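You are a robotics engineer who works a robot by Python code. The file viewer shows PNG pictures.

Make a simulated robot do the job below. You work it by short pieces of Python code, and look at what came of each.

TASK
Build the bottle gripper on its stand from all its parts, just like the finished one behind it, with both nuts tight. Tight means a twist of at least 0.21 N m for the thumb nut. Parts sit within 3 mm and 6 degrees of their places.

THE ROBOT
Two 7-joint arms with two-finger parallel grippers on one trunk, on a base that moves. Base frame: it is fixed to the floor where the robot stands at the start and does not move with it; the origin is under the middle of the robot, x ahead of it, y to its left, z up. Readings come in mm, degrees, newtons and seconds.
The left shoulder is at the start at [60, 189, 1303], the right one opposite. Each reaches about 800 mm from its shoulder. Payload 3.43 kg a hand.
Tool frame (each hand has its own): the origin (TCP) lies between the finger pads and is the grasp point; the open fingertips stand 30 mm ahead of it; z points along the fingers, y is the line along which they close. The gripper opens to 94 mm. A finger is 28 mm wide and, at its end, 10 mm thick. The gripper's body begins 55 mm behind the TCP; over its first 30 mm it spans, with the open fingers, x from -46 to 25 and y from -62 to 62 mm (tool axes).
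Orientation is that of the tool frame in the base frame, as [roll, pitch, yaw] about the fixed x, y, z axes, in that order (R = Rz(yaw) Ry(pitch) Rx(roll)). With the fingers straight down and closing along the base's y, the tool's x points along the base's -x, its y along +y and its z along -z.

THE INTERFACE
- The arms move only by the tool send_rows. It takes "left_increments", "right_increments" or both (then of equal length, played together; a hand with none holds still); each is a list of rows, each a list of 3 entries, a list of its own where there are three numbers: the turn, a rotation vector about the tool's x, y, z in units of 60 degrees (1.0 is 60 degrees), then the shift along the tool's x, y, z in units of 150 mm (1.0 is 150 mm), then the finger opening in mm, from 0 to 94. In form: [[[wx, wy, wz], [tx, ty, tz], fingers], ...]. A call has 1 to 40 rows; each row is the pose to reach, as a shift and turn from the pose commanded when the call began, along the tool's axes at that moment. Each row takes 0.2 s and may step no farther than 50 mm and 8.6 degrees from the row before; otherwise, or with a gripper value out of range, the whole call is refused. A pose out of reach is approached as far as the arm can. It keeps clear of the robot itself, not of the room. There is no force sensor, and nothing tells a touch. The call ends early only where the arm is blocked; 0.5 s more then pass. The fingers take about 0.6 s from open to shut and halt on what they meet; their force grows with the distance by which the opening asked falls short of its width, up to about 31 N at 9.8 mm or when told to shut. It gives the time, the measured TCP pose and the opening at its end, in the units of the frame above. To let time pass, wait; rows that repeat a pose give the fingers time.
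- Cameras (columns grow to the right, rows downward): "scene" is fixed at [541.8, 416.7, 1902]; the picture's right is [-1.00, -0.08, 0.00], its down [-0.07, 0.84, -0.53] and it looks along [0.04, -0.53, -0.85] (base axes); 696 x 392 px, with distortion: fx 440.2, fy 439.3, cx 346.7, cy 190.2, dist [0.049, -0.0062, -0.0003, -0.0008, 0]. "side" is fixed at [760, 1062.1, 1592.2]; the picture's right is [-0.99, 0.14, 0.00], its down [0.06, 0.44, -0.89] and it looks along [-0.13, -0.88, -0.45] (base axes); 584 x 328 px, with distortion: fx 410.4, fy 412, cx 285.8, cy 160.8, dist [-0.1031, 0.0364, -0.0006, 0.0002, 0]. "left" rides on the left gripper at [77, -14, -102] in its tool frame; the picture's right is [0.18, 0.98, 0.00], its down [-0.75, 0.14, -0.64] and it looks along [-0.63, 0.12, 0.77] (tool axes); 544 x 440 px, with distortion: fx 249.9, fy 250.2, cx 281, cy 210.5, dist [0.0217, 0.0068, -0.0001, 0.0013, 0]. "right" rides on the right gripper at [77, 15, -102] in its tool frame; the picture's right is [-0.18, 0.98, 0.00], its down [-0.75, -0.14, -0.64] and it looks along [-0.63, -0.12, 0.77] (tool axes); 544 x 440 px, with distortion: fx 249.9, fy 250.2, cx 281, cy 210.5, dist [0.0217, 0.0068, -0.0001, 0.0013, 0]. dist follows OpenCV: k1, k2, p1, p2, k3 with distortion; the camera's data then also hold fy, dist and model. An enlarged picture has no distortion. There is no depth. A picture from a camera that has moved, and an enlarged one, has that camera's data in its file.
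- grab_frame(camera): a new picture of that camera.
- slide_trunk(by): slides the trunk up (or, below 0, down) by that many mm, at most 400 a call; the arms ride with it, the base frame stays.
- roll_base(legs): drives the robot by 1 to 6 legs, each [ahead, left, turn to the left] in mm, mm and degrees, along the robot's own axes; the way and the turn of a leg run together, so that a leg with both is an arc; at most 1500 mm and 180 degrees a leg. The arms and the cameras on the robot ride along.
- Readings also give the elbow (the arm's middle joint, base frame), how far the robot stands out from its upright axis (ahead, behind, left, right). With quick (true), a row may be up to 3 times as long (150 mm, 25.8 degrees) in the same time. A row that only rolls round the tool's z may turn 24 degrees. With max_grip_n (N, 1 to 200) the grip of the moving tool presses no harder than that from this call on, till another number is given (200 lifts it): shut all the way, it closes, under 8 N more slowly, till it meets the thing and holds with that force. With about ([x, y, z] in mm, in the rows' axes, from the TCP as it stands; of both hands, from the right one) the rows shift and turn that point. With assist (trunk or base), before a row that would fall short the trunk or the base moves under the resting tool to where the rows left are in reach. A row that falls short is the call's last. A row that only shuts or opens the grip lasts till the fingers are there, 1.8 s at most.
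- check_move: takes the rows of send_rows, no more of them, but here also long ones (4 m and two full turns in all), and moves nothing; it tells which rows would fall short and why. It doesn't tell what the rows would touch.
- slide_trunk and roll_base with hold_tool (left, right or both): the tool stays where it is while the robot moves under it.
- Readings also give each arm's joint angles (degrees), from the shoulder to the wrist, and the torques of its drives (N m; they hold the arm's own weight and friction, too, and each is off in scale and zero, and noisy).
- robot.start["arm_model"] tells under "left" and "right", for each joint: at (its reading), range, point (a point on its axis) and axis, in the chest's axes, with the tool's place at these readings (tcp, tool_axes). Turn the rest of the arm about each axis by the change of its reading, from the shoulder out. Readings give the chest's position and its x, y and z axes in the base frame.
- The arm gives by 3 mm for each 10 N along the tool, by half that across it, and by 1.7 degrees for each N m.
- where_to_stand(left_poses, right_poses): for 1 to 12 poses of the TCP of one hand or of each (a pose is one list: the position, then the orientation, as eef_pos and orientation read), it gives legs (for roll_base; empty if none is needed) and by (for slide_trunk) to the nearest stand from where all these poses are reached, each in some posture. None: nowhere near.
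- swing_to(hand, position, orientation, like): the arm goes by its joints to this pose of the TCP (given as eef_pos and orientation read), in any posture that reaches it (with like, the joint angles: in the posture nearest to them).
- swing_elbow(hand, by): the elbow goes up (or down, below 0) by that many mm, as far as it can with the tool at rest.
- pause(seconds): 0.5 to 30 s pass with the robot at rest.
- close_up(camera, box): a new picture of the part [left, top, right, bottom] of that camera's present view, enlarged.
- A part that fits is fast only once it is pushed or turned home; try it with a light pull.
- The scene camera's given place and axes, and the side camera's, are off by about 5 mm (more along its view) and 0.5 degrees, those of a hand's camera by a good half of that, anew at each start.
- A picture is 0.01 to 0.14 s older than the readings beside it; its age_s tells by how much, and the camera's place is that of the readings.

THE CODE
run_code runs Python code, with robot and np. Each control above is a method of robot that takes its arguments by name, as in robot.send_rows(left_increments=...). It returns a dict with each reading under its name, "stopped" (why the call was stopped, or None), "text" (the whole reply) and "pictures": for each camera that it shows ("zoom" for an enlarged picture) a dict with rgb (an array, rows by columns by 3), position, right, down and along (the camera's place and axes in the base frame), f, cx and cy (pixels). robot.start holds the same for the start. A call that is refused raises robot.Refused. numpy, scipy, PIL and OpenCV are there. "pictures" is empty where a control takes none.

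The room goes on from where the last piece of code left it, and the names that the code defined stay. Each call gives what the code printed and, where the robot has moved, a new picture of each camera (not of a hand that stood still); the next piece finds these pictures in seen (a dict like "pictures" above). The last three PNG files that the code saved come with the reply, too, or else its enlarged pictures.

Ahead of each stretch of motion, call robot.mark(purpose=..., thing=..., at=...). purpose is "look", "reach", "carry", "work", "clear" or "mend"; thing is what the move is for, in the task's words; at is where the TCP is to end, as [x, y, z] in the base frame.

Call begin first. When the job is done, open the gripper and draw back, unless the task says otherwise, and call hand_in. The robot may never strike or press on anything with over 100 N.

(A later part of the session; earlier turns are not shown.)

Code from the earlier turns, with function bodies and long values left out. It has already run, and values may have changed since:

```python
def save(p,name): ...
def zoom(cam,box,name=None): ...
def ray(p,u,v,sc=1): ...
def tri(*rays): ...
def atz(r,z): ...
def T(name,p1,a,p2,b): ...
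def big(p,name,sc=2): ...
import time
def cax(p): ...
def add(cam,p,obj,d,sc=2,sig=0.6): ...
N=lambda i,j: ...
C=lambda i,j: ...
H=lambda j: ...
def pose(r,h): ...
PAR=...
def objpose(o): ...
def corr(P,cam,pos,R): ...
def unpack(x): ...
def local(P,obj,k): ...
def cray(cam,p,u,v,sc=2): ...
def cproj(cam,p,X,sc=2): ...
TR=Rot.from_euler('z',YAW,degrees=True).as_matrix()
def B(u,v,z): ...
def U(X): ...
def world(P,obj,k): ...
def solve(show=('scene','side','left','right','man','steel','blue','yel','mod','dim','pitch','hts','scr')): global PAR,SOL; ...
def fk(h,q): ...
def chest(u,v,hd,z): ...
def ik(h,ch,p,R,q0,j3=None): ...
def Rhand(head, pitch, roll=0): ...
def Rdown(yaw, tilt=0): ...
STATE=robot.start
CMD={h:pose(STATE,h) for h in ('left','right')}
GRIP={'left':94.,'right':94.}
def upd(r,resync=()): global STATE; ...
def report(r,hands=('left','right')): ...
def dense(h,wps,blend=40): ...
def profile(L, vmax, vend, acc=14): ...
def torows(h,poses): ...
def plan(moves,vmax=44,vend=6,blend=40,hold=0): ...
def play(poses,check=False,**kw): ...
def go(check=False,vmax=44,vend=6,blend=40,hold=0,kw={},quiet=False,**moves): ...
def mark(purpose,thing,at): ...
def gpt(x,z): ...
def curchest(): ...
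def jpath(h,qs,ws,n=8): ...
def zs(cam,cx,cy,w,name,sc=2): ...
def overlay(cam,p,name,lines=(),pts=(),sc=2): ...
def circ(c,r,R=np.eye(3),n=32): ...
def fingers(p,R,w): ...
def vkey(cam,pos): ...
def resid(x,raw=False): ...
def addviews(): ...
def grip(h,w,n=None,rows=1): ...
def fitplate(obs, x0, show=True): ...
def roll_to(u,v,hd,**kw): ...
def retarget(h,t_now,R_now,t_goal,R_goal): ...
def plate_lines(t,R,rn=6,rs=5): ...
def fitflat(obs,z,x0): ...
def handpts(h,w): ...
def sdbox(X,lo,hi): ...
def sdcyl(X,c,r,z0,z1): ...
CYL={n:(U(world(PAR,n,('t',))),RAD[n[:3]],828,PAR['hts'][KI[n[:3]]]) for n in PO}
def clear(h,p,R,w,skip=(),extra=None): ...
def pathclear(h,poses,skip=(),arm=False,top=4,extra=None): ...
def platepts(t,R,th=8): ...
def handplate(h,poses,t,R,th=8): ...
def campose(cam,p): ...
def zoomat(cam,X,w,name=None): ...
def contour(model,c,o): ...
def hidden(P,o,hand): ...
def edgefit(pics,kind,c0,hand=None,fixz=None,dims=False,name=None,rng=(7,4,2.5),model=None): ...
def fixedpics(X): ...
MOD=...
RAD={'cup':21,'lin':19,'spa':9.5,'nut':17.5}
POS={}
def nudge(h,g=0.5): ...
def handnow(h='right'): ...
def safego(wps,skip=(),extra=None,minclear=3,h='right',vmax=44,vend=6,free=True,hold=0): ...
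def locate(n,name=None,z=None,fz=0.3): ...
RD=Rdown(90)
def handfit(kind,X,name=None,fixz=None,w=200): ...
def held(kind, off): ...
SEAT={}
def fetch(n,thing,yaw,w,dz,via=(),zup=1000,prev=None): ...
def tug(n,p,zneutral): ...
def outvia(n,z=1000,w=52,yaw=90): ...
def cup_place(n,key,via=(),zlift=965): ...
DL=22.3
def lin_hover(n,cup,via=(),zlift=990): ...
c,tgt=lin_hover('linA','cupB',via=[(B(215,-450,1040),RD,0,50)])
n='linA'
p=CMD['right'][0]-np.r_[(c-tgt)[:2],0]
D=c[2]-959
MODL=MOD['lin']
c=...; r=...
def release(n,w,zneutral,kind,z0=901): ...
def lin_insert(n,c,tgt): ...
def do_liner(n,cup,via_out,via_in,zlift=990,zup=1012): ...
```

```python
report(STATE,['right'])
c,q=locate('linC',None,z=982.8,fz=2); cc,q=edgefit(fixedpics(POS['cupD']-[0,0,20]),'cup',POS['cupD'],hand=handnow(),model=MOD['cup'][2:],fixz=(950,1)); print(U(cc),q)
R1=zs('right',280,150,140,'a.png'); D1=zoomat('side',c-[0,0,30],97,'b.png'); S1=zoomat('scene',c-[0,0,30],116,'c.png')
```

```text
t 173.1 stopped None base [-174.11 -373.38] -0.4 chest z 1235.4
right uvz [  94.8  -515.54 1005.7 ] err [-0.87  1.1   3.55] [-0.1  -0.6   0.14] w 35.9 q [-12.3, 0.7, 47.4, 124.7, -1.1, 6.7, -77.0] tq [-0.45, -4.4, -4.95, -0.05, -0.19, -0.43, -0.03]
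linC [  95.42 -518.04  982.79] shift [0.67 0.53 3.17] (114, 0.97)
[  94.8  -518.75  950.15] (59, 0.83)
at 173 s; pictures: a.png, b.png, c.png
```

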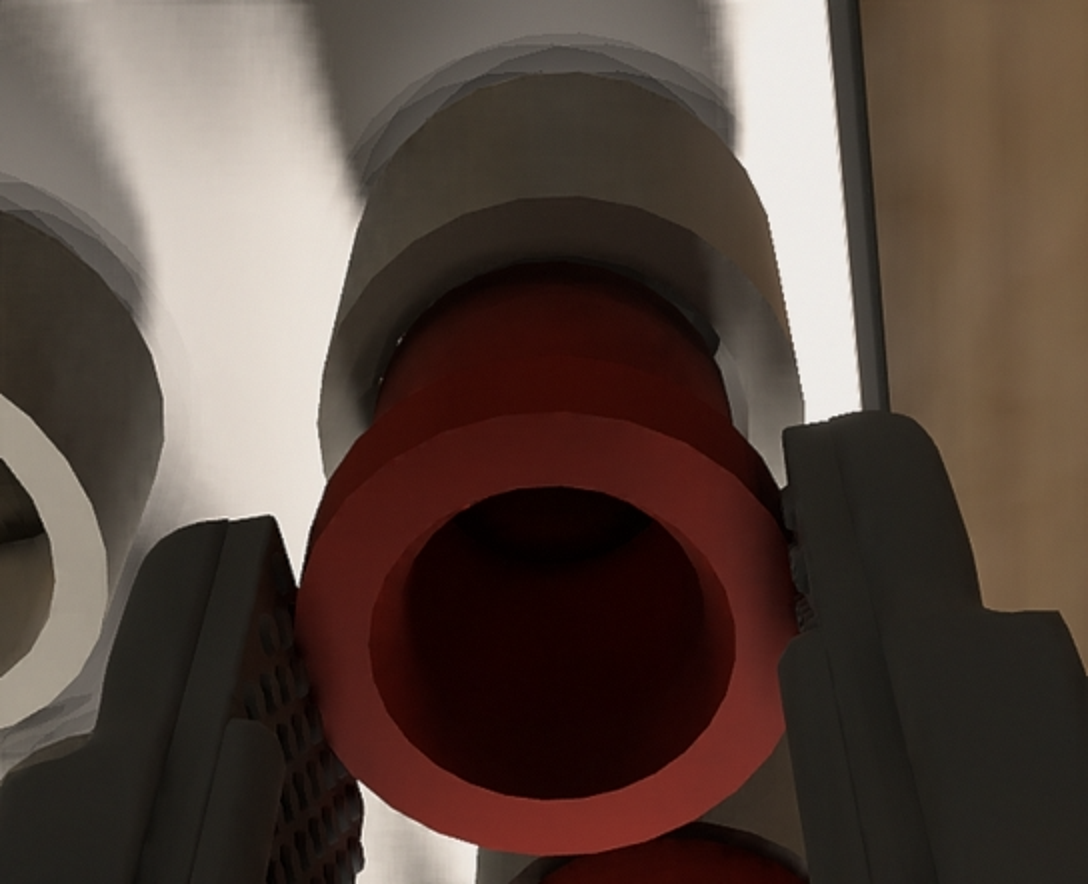

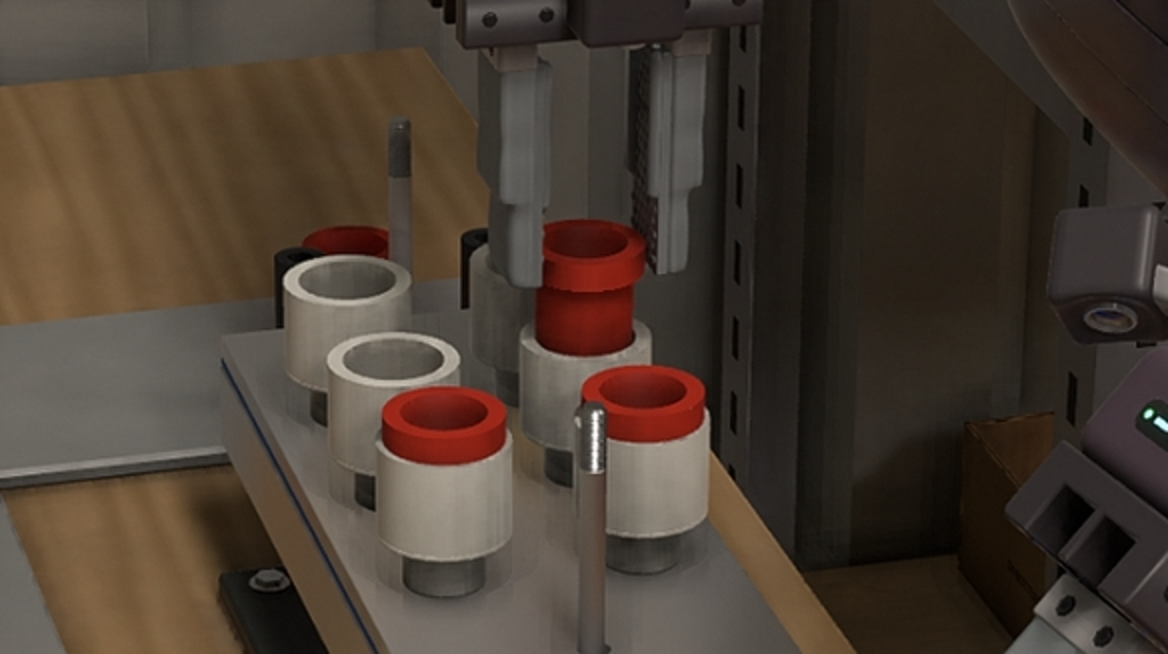

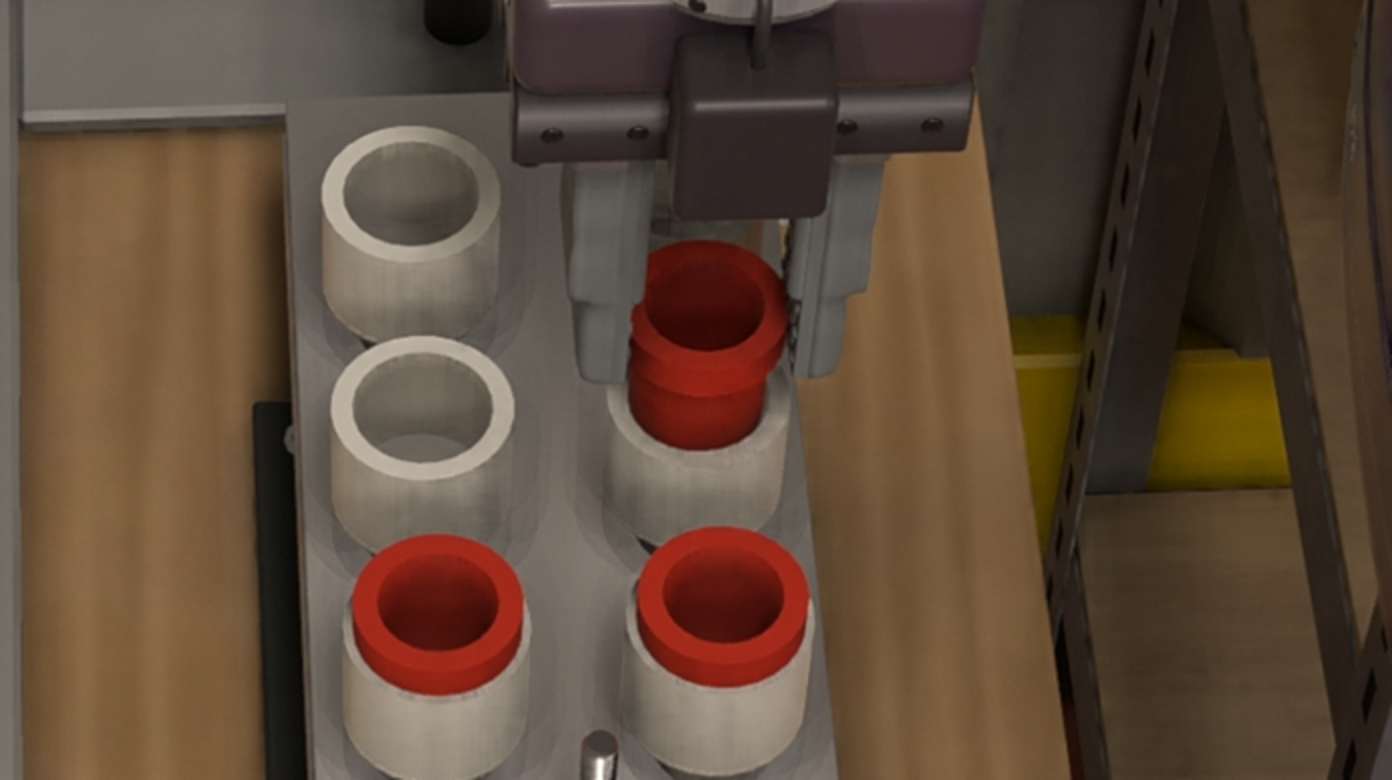

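```python
n='linC'; tgt=POS['cupD']
p=CMD['right'][0]+TR@[-0.9,-0.9,0]; D=979.62-959.2
r=play({'right':[(p-[0,0,z],RD,0) for z in (-1,1,6,12,17,D,D+3)]}); report(r,['right'])
POS[n]=np.r_[tgt[:2],959.2]; c,q=locate(n,'b.png',fz=2); MOD['lin']=MODL
assert abs(c[2]-959.2)<0.9
POS[n]=c; mark('clear','red liner',np.r_[tgt[:2],1020]); release(n,48,p[2]-D+1.5,'lin')
def lin_insert(n,c,tgt):
    p=CMD['right'][0]-0.85*np.r_[(c-tgt)[:2],0]; D=c[2]-959.2; z0=c[2]
    r=play({'right':[(p-[0,0,z],RD,0) for z in (0.5,2.5,5,8,12)]})
    POS[n]=np.r_[tgt[:2],z0-12]; MOD['lin']=MODL[:3]
    c,q=locate(n,'a.png',fz=2)
    assert c[2]<984 and np.linalg.norm((c-tgt)[:2])<1.5
    p=p-0.8*np.r_[(c-tgt)[:2],0]
    r=play({'right':[(p-[0,0,z],RD,0) for z in (17,23,29,D,D+3)]}); report(r,['right'])
    POS[n]=np.r_[tgt[:2],959.2]; c,q=locate(n,'b.png',fz=2); MOD['lin']=MODL
    assert abs(c[2]-959.2)<0.9
    POS[n]=c; mark('clear','red liner',np.r_[tgt[:2],1020]); release(n,48,p[2]-D+1.5,'lin')
do_liner('linD','cupC',outvia('linD',z=1008,w=48),[(B(240,-565,1040),RD,0,45)])
```

```text
t 174.8 stopped None base [-174.1  -373.28] -0.4 chest z 1231.1
right uvz [  93.27 -516.57  979.7 ] err [-1.5   0.97  0.97] [-0.2  -0.1   0.14] w 35.7 q [-12.4, 2.4, 52.3, 120.9, -2.4, 4.3, -75.7] tq [-1.1, -4.35, -5.52, -0.32, -0.08, -0.42, -0.02]
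linC [  93.83 -518.97  959.35] shift [-0.95 -0.55  0.15] (115, 0.94)
linD [ 329.55 -682.32  865.43] shift [-0.05 -0.09  0.05] (257, 0.97)
right clearances [('linC', 3.6), ('cupD', 4.3), ('linD', 4.5)]
t 178.2 stopped None base [-174.11 -373.38] -0.4 chest z 1230.8
right uvz [ 332.67 -682.06  887.9 ] err [3.08 0.16 0.22] [-0.2  -0.    0.14] w 48.5 q [14.8, 54.0, 29.8, 64.9, -0.3, 31.1, -105.1] tq [-0.62, -14.48, -8.8, -1.56, -0.24, -0.04, 0.01]
linD [ 329.55 -682.36  865.43] shift [-0.05 -0.14  0.05] (239, 0.97)
hand-part in tool [ -0.3   -3.13 -22.47]
width 35.8 t 179.2 [-0.77, -13.91, -9.28, -1.75, -0.14, 0.0, -0.03]
cupC [ 157.94 -518.01  949.58] shift [-0.09  0.23  0.07] (214, 0.91)
right clearances [('cupC', 5.5), ('cupA', 26.7), ('cupD', 27.2)]
t 182.3 stopped None base [-174.11 -373.38] -0.4 chest z 1230.9
right uvz [ 158.32 -516.29 1014.7 ] err [0.38 1.72 0.4 ] [ 0.   -0.2   0.04] w 35.8 q [-9.5, 5.3, 43.9, 113.0, 0.1, 17.7, -81.0] tq [-0.08, -7.73, -7.41, -0.47, -0.18, -0.03, -0.04]
linD [ 157.79 -517.42  992.31] shift [-0.53 -1.13 -0.09] (196, 0.96)
offset [-0.15  0.59 42.73]
linD [ 157.75 -517.98  980.63] shift [-0.19  0.04  0.31] (127, 0.97)
t 184.8 stopped None base [-174.11 -373.38] -0.4 chest z 1231.5
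right uvz [ 157.47 -518.41  980.5 ] err [-0.93 -0.73  2.11] [ 0.   -0.3   0.04] w 35.8 q [-9.3, 10.6, 47.1, 109.9, -0.1, 12.2, -81.0] tq [-1.18, -5.33, -5.94, -0.08, -0.05, 0.03, -0.05]
linD [ 157.77 -518.99  959.12] shift [-0.17 -0.97 -0.08] (129, 1.0)
at 186 s; pictures: scene, right, side, a.png, b.png
```

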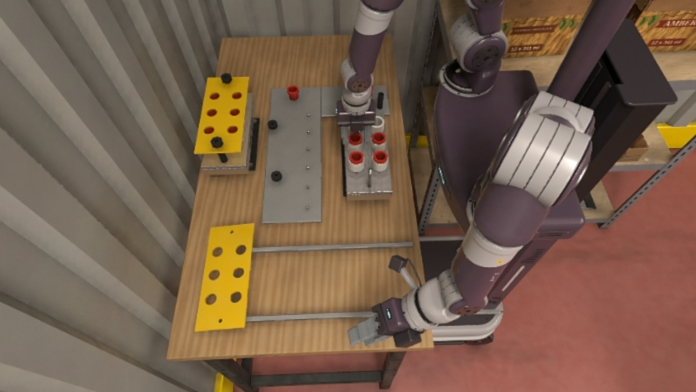

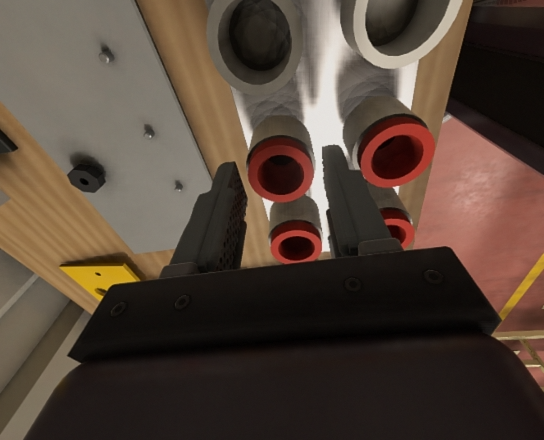

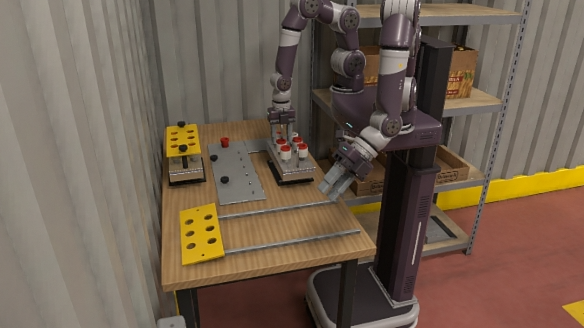

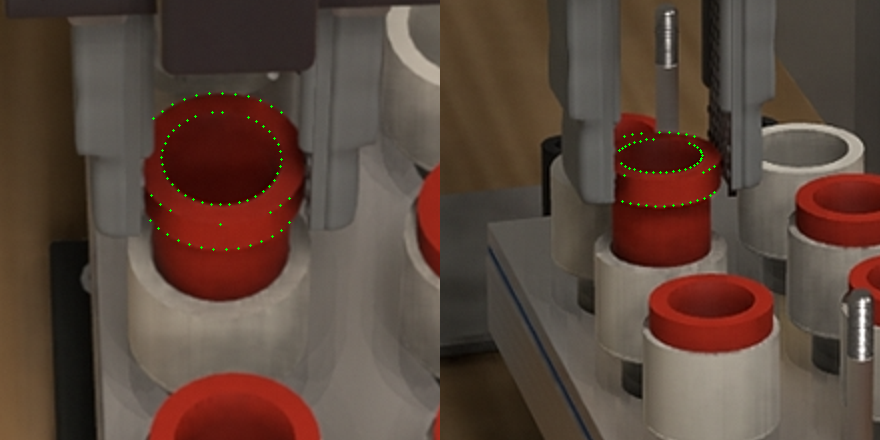

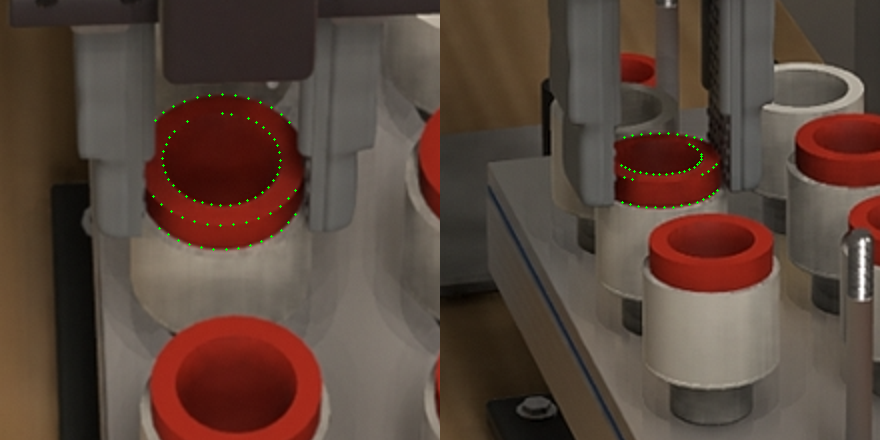

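```python
def do_liner(n,cup,via_out,via_in,zlift=990,zup=1012,w=52):
    fetch(n,'red liner',90,w,DL,via=via_out,zup=zup)
    c,tgt=lin_hover(n,cup,via=via_in,zlift=zlift); lin_insert(n,c,tgt)
nudge('right',0.5)
do_liner('linE','cupF',[(B(222,-600,1010),RD,50,40)],[(B(235,-630,1040),RD,0,45)])
do_liner('linF','cupE',[(B(120,-740,1025),RD,52,50)],[(B(80,-690,1048),RD,0,40)],zlift=1010,zup=1030)
```

```text
linE [ 344.29 -801.76  865.27] shift [-0.02 -0.08 -0.07] (254, 0.95)
right clearances [('linD', 3.9), ('cupC', 4.3), ('linE', 6.5)]
t 189.2 stopped None base [-174.11 -373.38] -0.4 chest z 1231.3
right uvz [ 343.04 -801.18  887.9 ] err [-1.27  0.5   0.25] [ 0.2   0.1  -0.16] w 51.4 q [27.7, 66.2, 20.7, 50.3, 0.4, 42.9, -118.1] tq [-0.52, -16.0, -9.71, -2.27, -0.21, 0.02, -0.01]
linE [ 344.3  -801.86  865.25] shift [-0.01 -0.17 -0.1 ] (245, 0.95)
hand-part in tool [ -0.67   1.27 -22.65]
width 34.3 t 189.8 [-0.74, -15.75, -9.61, -2.18, -0.16, 0.02, 0.02]
cupF [ 157.73 -581.25  950.38] shift [0.34 0.08 0.69] (205, 0.94)
right clearances [('cupF', 5.3), ('cupE', 27.1), ('cupC', 27.2)]
t 192.9 stopped None base [-174.11 -373.38] -0.4 chest z 1229.9
right uvz [ 156.58 -579.6  1014.7 ] err [-1.14  1.66  0.4 ] [ 0.2   0.2  -0.26] w 34.3 q [4.1, 4.5, 44.6, 113.1, 1.0, 17.8, -95.1] tq [-0.56, -7.37, -7.42, -0.4, -0.14, -0.02, -0.05]
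linE [ 157.41 -581.09  991.3 ] shift [ 0.82 -1.49 -1.1 ] (186, 0.95)
offset [-0.32  0.16 40.92]
linE [ 157.34 -581.66  978.01] shift [-0.39 -0.41 -1.29] (109, 0.98)
t 196.2 stopped None base [-174.11 -373.38] -0.4 chest z 1232.6
right uvz [ 156.22 -581.07  982.5 ] err [-1.52 -0.83  3.1 ] [-0.3  -0.2   0.24] w 34.5 q [4.1, 9.6, 47.9, 110.1, -0.8, 12.2, -93.8] tq [-0.59, -5.1, -5.25, 0.17, -0.24, -0.09, 0.0]
linE [ 157.53 -582.42  959.05] shift [-0.2  -1.16 -0.15] (114, 0.97)
linF [ 104.74 -801.68  865.34] shift [0.82 1.85 0.  ] (95, 0.38)
Traceback (most recent call last):
  File "code77", line 7, in <module>
    do_liner('linF','cupE',[(B(120,-740,1025),RD,52,50)],[(B(80,-690,1048),RD,0,40)],zlift=1010,zup=1030)
    ~~~~~~~~^^^^^^^^^^^^^^^^^^^^^^^^^^^^^^^^^^^^^^^^^^^^^^^^^^^^^^^^^^^^^^^^^^^^^^^^^^^^^^^^^^^^^^^^^^^^^
  File "code77", line 3, in do_liner
    fetch(n,'red liner',90,w,DL,via=via_out,zup=zup)
    ~~~~~^^^^^^^^^^^^^^^^^^^^^^^^^^^^^^^^^^^^^^^^^^^
  File "code66", line 9, in fetch
    c,q=locate(n); assert np.linalg.norm((c-POS[n])[:2])<1.5 and q[1]>.75,'moved?'
                          ^^^^^^^^^^^^^^^^^^^^^^^^^^^^^^^^^^^^^^^^^^^^^^^
AssertionError: moved?
at 197 s; pictures: scene, right, side, a.png, b.png
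```

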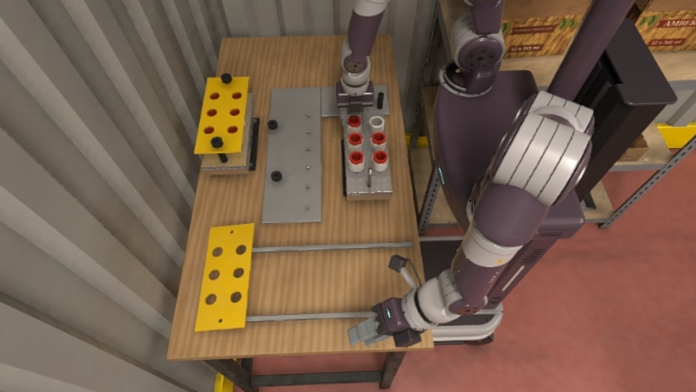

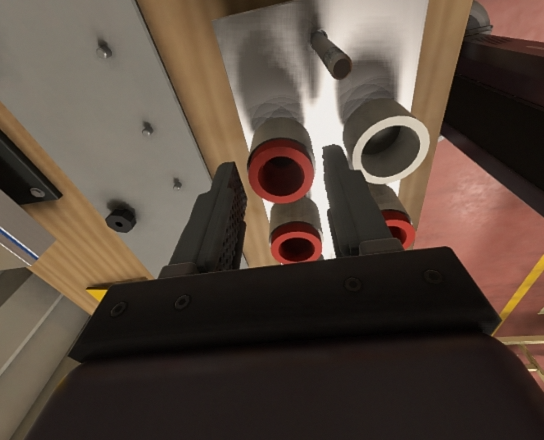

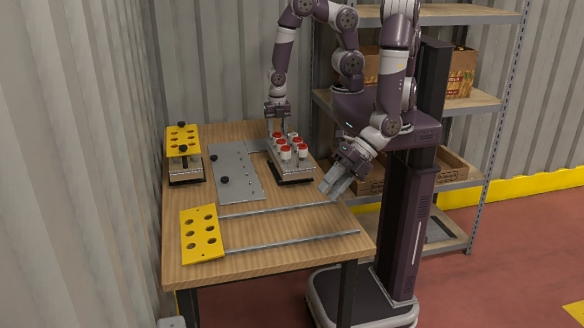

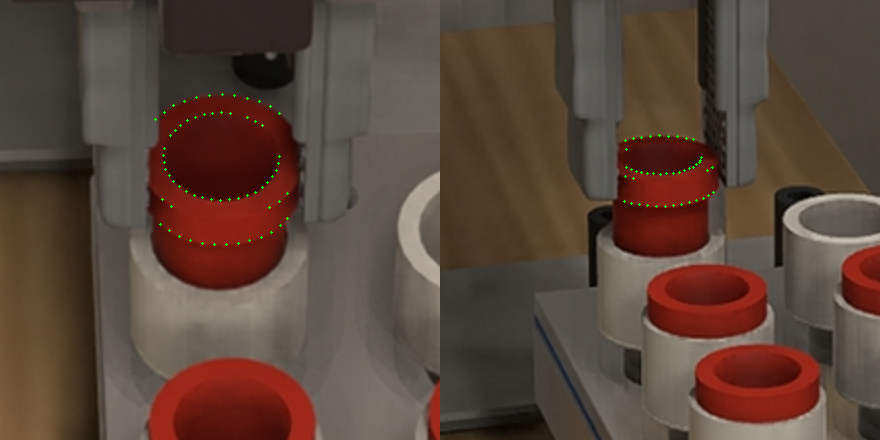

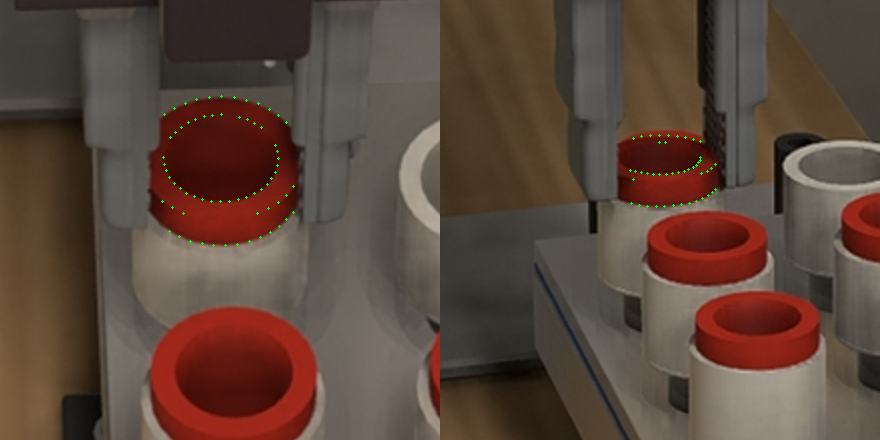

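```python
def fetch2(n,thing,yaw,w,dz,via=(),zup=1000,kind=None):
    R=Rdown(yaw); g=POS[n]+[0,0,dz]; p=CMD['right'][0]; top=POS[n][2]
    mark('reach',thing,g)
    safego([(np.r_[p[:2],zup],CMD['right'][1],GRIP['right'],18)]+list(via)+[(np.r_[g[:2],top+72],R,w,16),(np.r_[g[:2],top+42],R,w)],skip=['tray1','tray2','table'],vend=9,minclear=2)
n='linF'; nudge('right',0.5)
fetch2(n,'red liner',90,52,DL,via=[(B(115,-740,1025),RD,52,50)],zup=1030)
ch_,q=handfit('lin',POS[n],fixz=(POS[n][2],.3),name='c.png'); print((ch_-POS[n])@TR,q)
assert np.linalg.norm((ch_-POS[n])[:2])<3 and q[1]>.85
safego([(POS[n]+[0,0,DL],RD,52)],skip=['tray1','tray2','table'],vmax=12,vend=7,minclear=2)
grip('right',0); del CYL[n]
c,tgt=lin_hover(n,'cupE',via=[(B(85,-690,1050),RD,0,40)],zlift=1010); lin_insert(n,c,tgt)
```

```text
right clearances [('linE', 4.1), ('cupF', 4.6), ('cupE', 7.9)]
t 200.1 stopped None base [-174.11 -373.38] -0.4 chest z 1231.8
right uvz [ 104.6  -804.98  904.  ] err [ 0.68 -1.45 -3.34] [ 0.2  -0.2  -0.06] w 52.0 q [48.2, 30.1, 47.2, 92.0, 1.6, 10.6, -140.0] tq [-0.46, -10.11, -7.33, -0.42, -0.19, -0.02, -0.01]
[-0.4  -0.65 -0.5 ] (80, 0.93)
right clearances [('linF', 6.4), ('spaB', 32.2), ('spaA', 32.6)]
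t 201.0 stopped None base [-174.11 -373.38] -0.4 chest z 1231.8
right uvz [ 104.47 -803.45  889.5 ] err [0.55 0.08 1.86] [ 0.2  -0.2  -0.06] w 52.0 q [48.1, 32.9, 47.8, 90.1, 1.9, 9.2, -140.2] tq [-0.03, -10.06, -6.89, -0.32, -0.13, -0.05, -0.04]
width 36.8 t 201.7 [-0.17, -10.55, -7.46, -0.12, -0.17, 0.0, -0.01]
cupE [  94.79 -581.62  950.02] shift [0.05 0.12 0.05] (208, 0.96)
right clearances [('cupE', 5.0), ('stud-1', 17.1), ('cupF', 26.7)]
t 204.6 stopped None base [-174.11 -373.38] -0.4 chest z 1237.4
right uvz [  95.17 -581.6  1013.3 ] err [ 0.38  0.02 -1.  ] [-0.1   0.   -0.06] w 36.8 q [5.3, -0.8, 46.8, 125.9, -0.2, 8.1, -95.4] tq [-0.33, -5.56, -6.67, 0.24, -0.21, -0.01, 0.0]
linF [  94.98 -579.96  991.88] shift [-0.19  1.64  0.88] (208, 0.97)
offset [ 0.19  1.66 41.85]
linF [  95.55 -581.62  979.4 ] shift [ 0.76  0.01 -0.47] (130, 1.0)
t 208.0 stopped None base [-174.11 -373.38] -0.4 chest z 1230.5
right uvz [  95.27 -582.52  981.4 ] err [1.06 0.51 3.28] [-0.2  -0.2  -0.16] w 36.8 q [5.9, 1.2, 53.1, 121.2, 0.0, 4.3, -96.1] tq [-0.86, -2.66, -3.77, 0.81, -0.19, -0.02, -0.04]
linF [  94.85 -581.97  959.17] shift [ 0.06 -0.35 -0.03] (120, 0.99)
at 209 s; pictures: scene, right, side, c.png, a.png, b.png
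```

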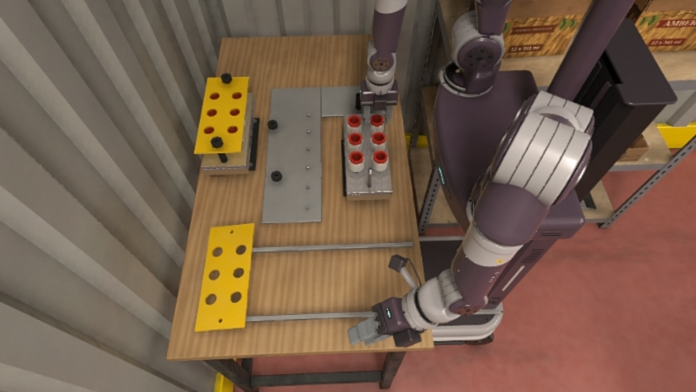

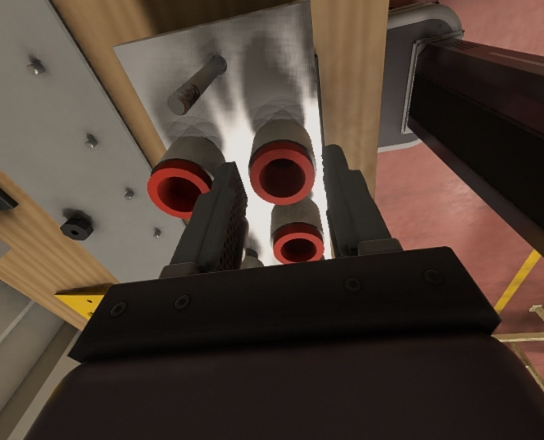

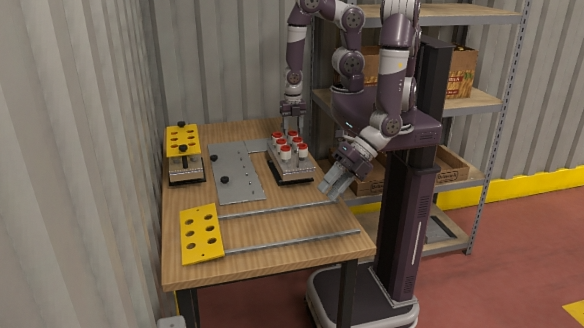

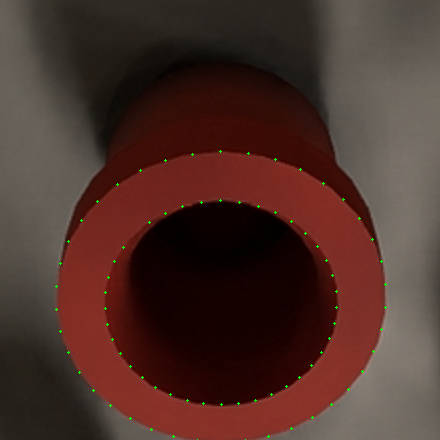

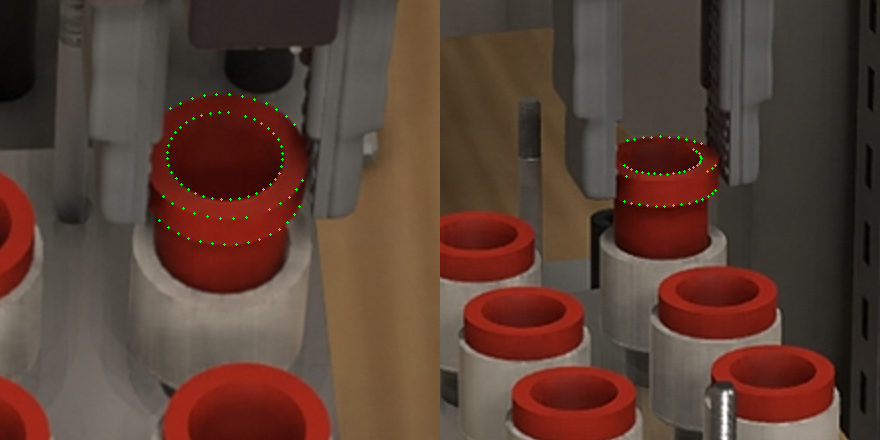

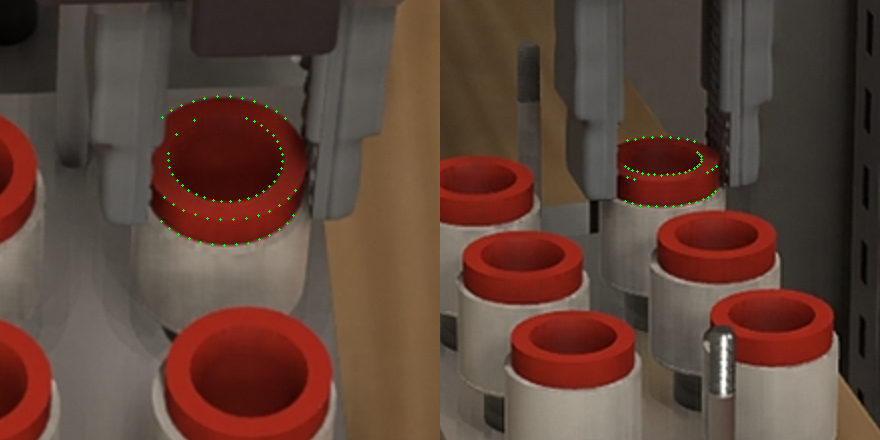

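```python
g_=robot.grab_frame(camera='right'); print([k for k in g_.keys()])
def settle():
    time.sleep(0.5)
STUD={j:world(PAR,'man',H(j)) for j in (-1,1)}; print({k:U(v) for k,v in STUD.items()})
def fetch3(n,thing,yaw,w,dz,via=(),zup=1000):
    R=Rdown(yaw); g=POS[n]+[0,0,dz]; p=CMD['right'][0]; top=POS[n][2]
    mark('reach',thing,g)
    safego([(np.r_[p[:2],zup],CMD['right'][1],GRIP['right'],18)]+list(via)+[(np.r_[g[:2],top+72],R,w,16),(np.r_[g[:2],top+42],R,w)],skip=['tray1','tray2','table'],vend=5,minclear=2)
    settle()
n='spaB'; nudge('right',0.5)
fetch3(n,'black spacer',90,34,5,via=[(B(70,-700,1020),RD,40,40)],zup=1025)
ch_,q=handfit('spa',POS[n],fixz=(POS[n][2],.3),name='c.png',w=120); print((ch_-POS[n])@TR,q)
assert np.linalg.norm((ch_-POS[n])[:2])<3 and q[1]>.8
safego([(POS[n]+[0,0,5],RD,32)],skip=['tray1','tray2','table'],vmax=14,vend=6,minclear=2)
grip('right',0); del CYL[n]
def spa_hover(n,j,via=(),zlift=1000):
    tgt=STUD[j]; hov=np.r_[tgt[:2],tgt[2]+4+59.3+5]
    mark('carry','black spacer',np.r_[tgt[:2],965.3])
    p,R=CMD['right']; ex=held('spa',np.array([0,0,5.]))
    safego([(np.r_[p[:2],zlift],R,0,45)]+list(via)+[(hov+[0,0,22],RD,0,10),(hov,RD,0)],skip=['tray1','tray2','table'],extra=ex,vend=5)
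    settle(); POS[n]=pose(STATE,'right')[0]-[0,0,5]; c,q=locate(n,'a.png',fz=0.7); print('offset',(c-tgt)@TR)
    return c,tgt
c,tgt=spa_hover(n,-1,via=[(B(105,-680,1075),RD,0,30)],zlift=1020)
D1=zoomat('side',tgt+[0,0,20],97,'b.png')
```

```text
['stopped', 'text', 'taken', 'pictures']
{-1: array([ 126.17, -636.4 ,  982.  ]), 1: array([ 126.31, -400.61,  982.  ])}
right clearances [('cupE', 3.8), ('linF', 4.3), ('cupF', 8.0)]
t 210.9 stopped None base [-174.11 -373.38] -0.4 chest z 1233.2
right uvz [  66.8  -749.47  927.9 ] err [ 0.48 -1.62 -1.04] [-0.   -0.2  -0.06] w 34.6 q [46.4, 18.1, 53.7, 105.1, 3.2, 3.0, -140.0] tq [-0.44, -8.4, -6.99, 0.63, -0.21, -0.03, 0.02]
[ 0.65 -1.49  0.92] (61, 0.82)
right clearances [('spaB', 6.0), ('spaA', 28.3), ('stud-1', 73.1)]
t 212.2 stopped None base [-174.11 -373.38] -0.4 chest z 1225.9
right uvz [  65.06 -749.78  894.3 ] err [-1.27 -1.92  2.36] [-0.1  -0.2  -0.06] w 32.8 q [46.4, 19.4, 61.3, 97.2, 3.2, 1.9, -140.0] tq [-0.33, -8.24, -6.15, 0.96, -0.11, 0.03, -0.05]
width 18.0 t 212.7 [-0.55, -8.45, -6.98, 0.39, -0.16, 0.02, -0.03]
right clearances [('stud-1', 7.0), ('linE', 43.5), ('linF', 43.7)]
t 215.2 stopped None base [-174.11 -373.38] -0.4 chest z 1233.6
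right uvz [ 125.79 -634.68 1050.2 ] err [-0.38  1.72 -0.1 ] [-0.1  -0.1  -0.06] w 18.0 q [17.1, -5.3, 45.0, 117.8, 0.0, 22.4, -107.5] tq [-0.5, -5.98, -7.7, -0.89, -0.12, -0.03, -0.05]
spaB [ 124.96 -633.7  1045.03] shift [-0.83  0.98 -0.17] (154, 0.79)
offset [-1.21  2.7  63.04]
at 215 s; pictures: scene, right, side, c.png, a.png, b.png
```

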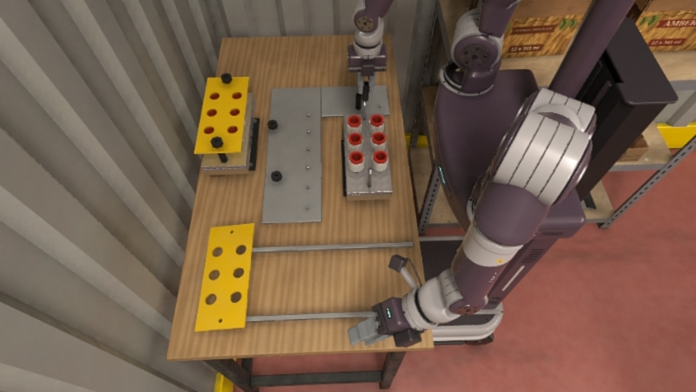

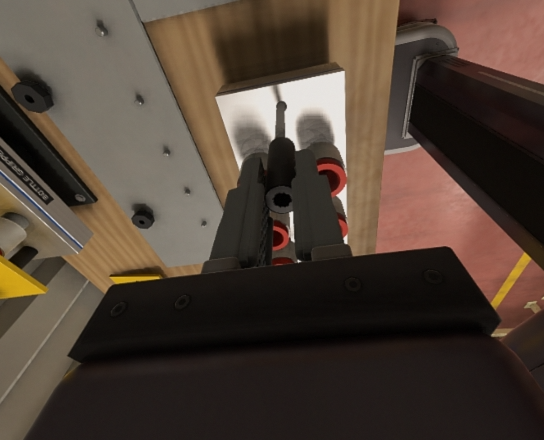

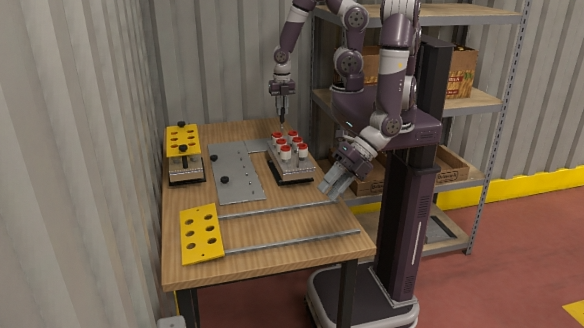

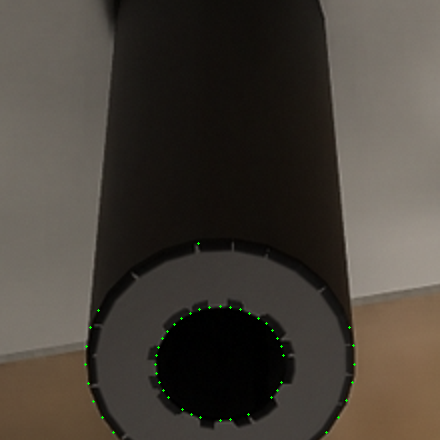

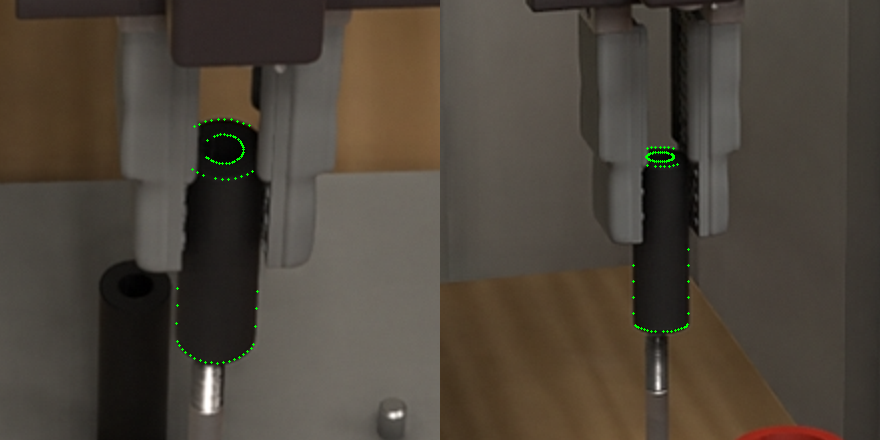

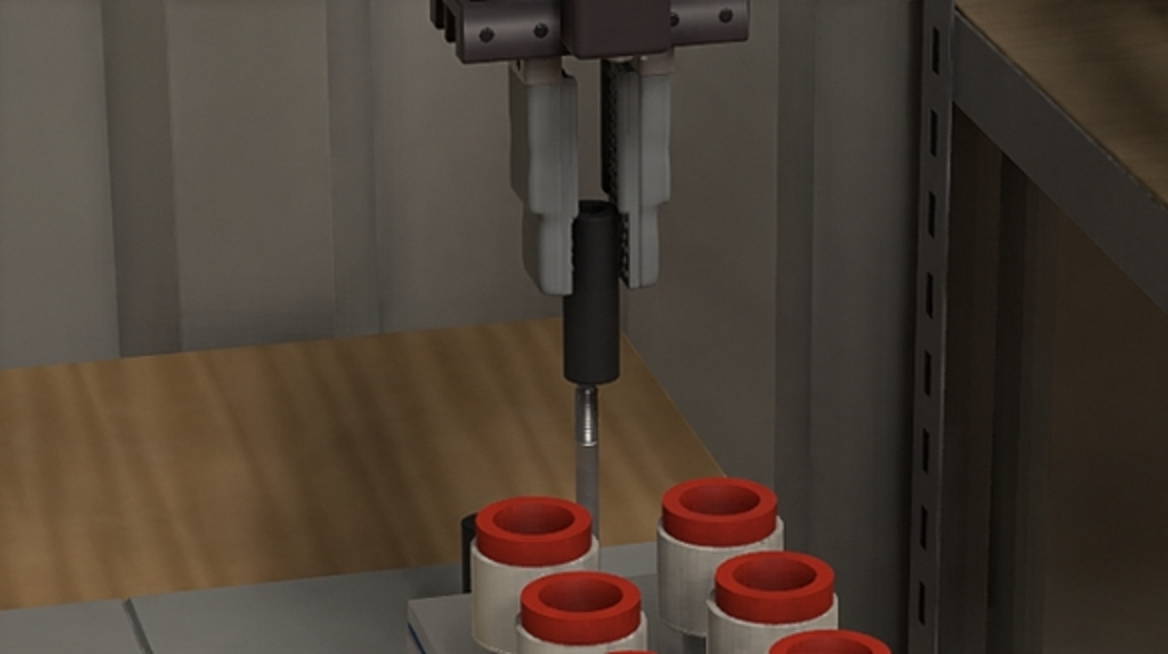

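```python
MODS=[['front',9.3,58],['side',9.2,30,55]]
def spafit(X,fz=1.0,name='a.png'):
    c,q=edgefit(fixedpics(X-[0,0,40]),'spa',X,hand=handnow(),fixz=(X[2],fz),model=MODS,name=name,rng=(6,4,2.5,2)); print(U(c),'offset',(c-tgt)@TR,q); return c,q
c,q=spafit(c)
p=CMD['right'][0]-0.9*np.r_[(c-tgt)[:2],0]; z0=c[2]
r=play({'right':[(p-[0,0,z],RD,0) for z in (0,0.5,1.5)]}); settle()
c,q=spafit(np.r_[tgt[:2],z0-1.5])
```

```text
[ 125.   -633.73 1044.66] offset [-1.17  2.67 62.67] (66, 0.94)
[ 127.36 -635.45 1043.11] offset [ 1.19  0.95 61.12] (69, 0.93)
at 216 s; pictures: scene, side, a.png
```

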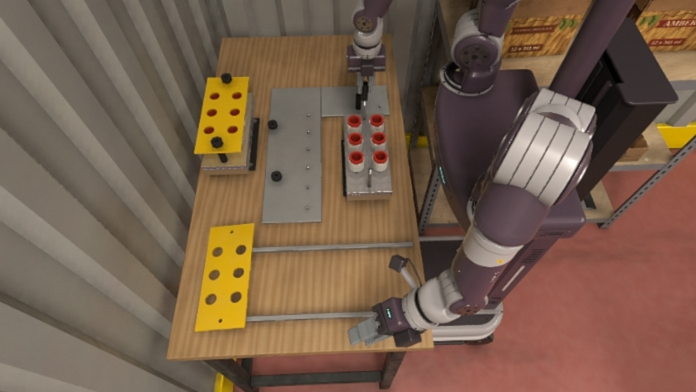

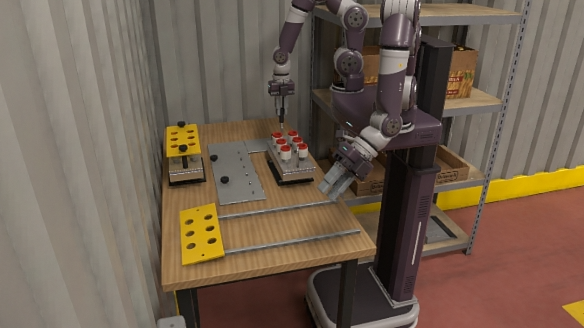

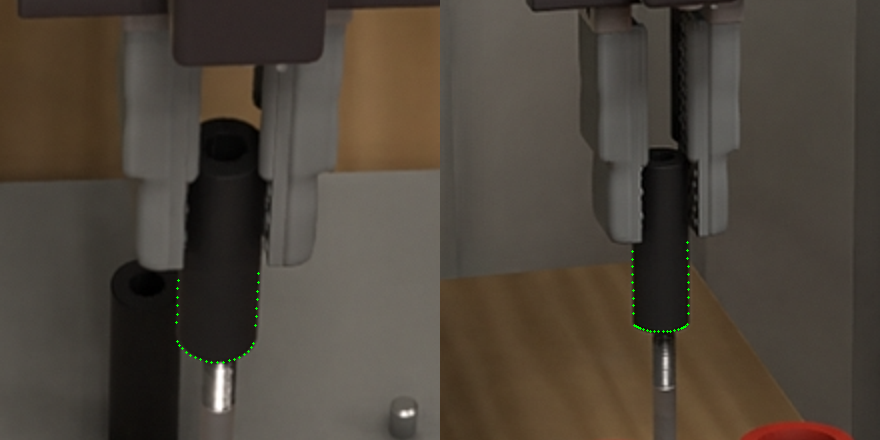

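```python
p=CMD['right'][0]-0.7*np.r_[(c-tgt)[:2],0]; z0=c[2]
r=play({'right':[(p-[0,0,z],RD,0) for z in (0.5,2,4.5,7,10)]}); report(r,['right']); settle()
c,q=spafit(np.r_[tgt[:2],z0-10],fz=2)
```

```text
t 217.4 stopped None base [-174.11 -373.38] -0.4 chest z 1233.6
right uvz [ 125.55 -639.49 1038.2 ] err [-0.65 -0.88 -0.55] [-0.   -0.1  -0.06] w 18.0 q [17.7, -3.4, 46.3, 116.8, 0.0, 20.2, -108.1] tq [-0.66, -6.28, -7.45, -0.99, -0.21, -0.02, -0.01]
[ 125.66 -636.41 1032.97] offset [-0.52 -0.01 50.97] (67, 0.88)
at 217 s; pictures: scene, right, side, a.png
```

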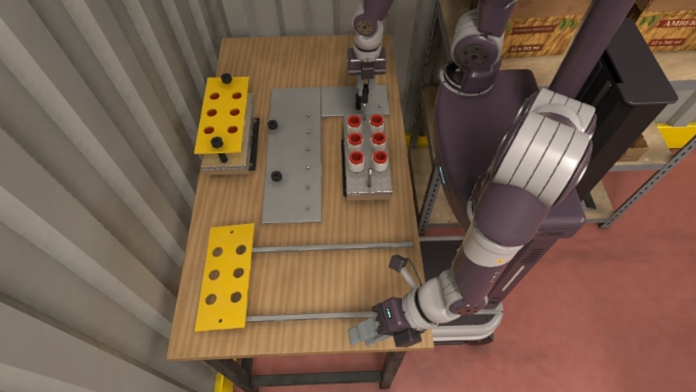

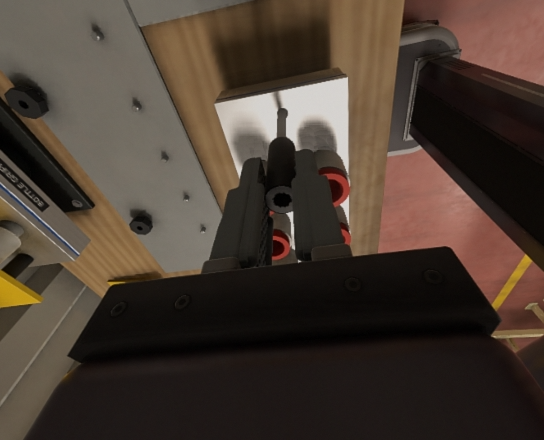

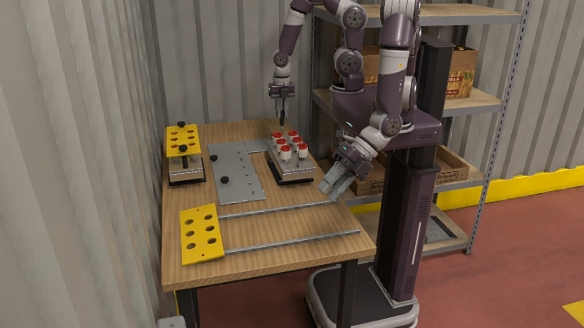

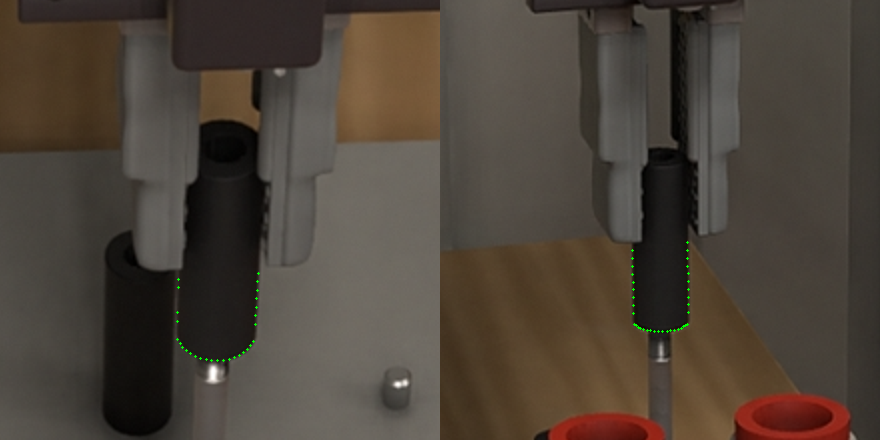

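```python
def spa_down(n,c):
    p=CMD['right'][0]; D=c[2]-960.3
    go(right=[(p-[0,0,D+1.5],RD,0)],vmax=16,vend=4); settle()
    c2,q=edgefit(fixedpics(np.r_[tgt[:2],940]),'spa',np.r_[tgt[:2],960.3],hand=handnow(),fixz=(960.3,2),name='b.png',model=MOD['spa'][:1]+MOD['spa'][2:]); print(U(c2),q)
    z=pose(STATE,'right')[0][2]; print('hand z',z)
    assert z<968.5
    POS[n]=np.r_[tgt[:2],960.3]; mark('clear','black spacer',np.r_[tgt[:2],1025]); release(n,34,p[2]-D,'spa')
spa_down('spaB',c); nudge('right',0.5)
n='spaA'
fetch3(n,'black spacer',90,34,5,via=[(B(134,-710,1010),RD,34,30)],zup=1028)
ch_,q=handfit('spa',POS[n],fixz=(POS[n][2],.3),name='c.png',w=120); print((ch_-POS[n])@TR,q)
assert np.linalg.norm((ch_-POS[n])[:2])<3 and q[1]>.7
safego([(POS[n]+[0,0,5],RD,32)],skip=['tray1','tray2','table'],vmax=14,vend=6,minclear=2)
grip('right',0); del CYL[n]
c,tgt=spa_hover(n,1,via=[(B(135,-660,1075),RD,0,40),(B(127,-440,1076),RD,0,20)],zlift=1030)
c,q=spafit(c)
```

```text
t 219.1 stopped None base [-174.11 -373.38] -0.4 chest z 1233.6
right uvz [ 127.43 -637.99  965.1 ] err [1.23 0.62 0.52] [-0.    0.2   0.04] w 18.0 q [17.6, 8.4, 54.2, 109.6, 0.1, 7.8, -108.2] tq [-0.15, -7.52, -7.2, 0.25, -0.34, 0.06, 0.08]
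[ 126.35 -634.7   961.19] (75, 0.71)
hand z 965.1
right clearances [('spaB', 6.7), ('stud-1', 12.2), ('spaA', 14.2)]
t 221.7 stopped None base [-174.11 -373.38] -0.4 chest z 1233.6
right uvz [ 137.57 -746.62  929.9 ] err [1.26 0.92 0.53] [-0.    0.3   0.04] w 33.9 q [36.5, 22.9, 50.1, 95.3, -0.3, 11.7, -126.7] tq [-0.75, -9.96, -7.37, -0.02, -0.24, -0.03, 0.01]
[ 0.62  0.82 -5.78] (62, 0.63)
Traceback (most recent call last):
  File "code82", line 13, in <module>
    assert np.linalg.norm((ch_-POS[n])[:2])<3 and q[1]>.7
           ^^^^^^^^^^^^^^^^^^^^^^^^^^^^^^^^^^^^^^^^^^^^^^
AssertionError
at 222 s; pictures: scene, right, side, b.png, c.png
```

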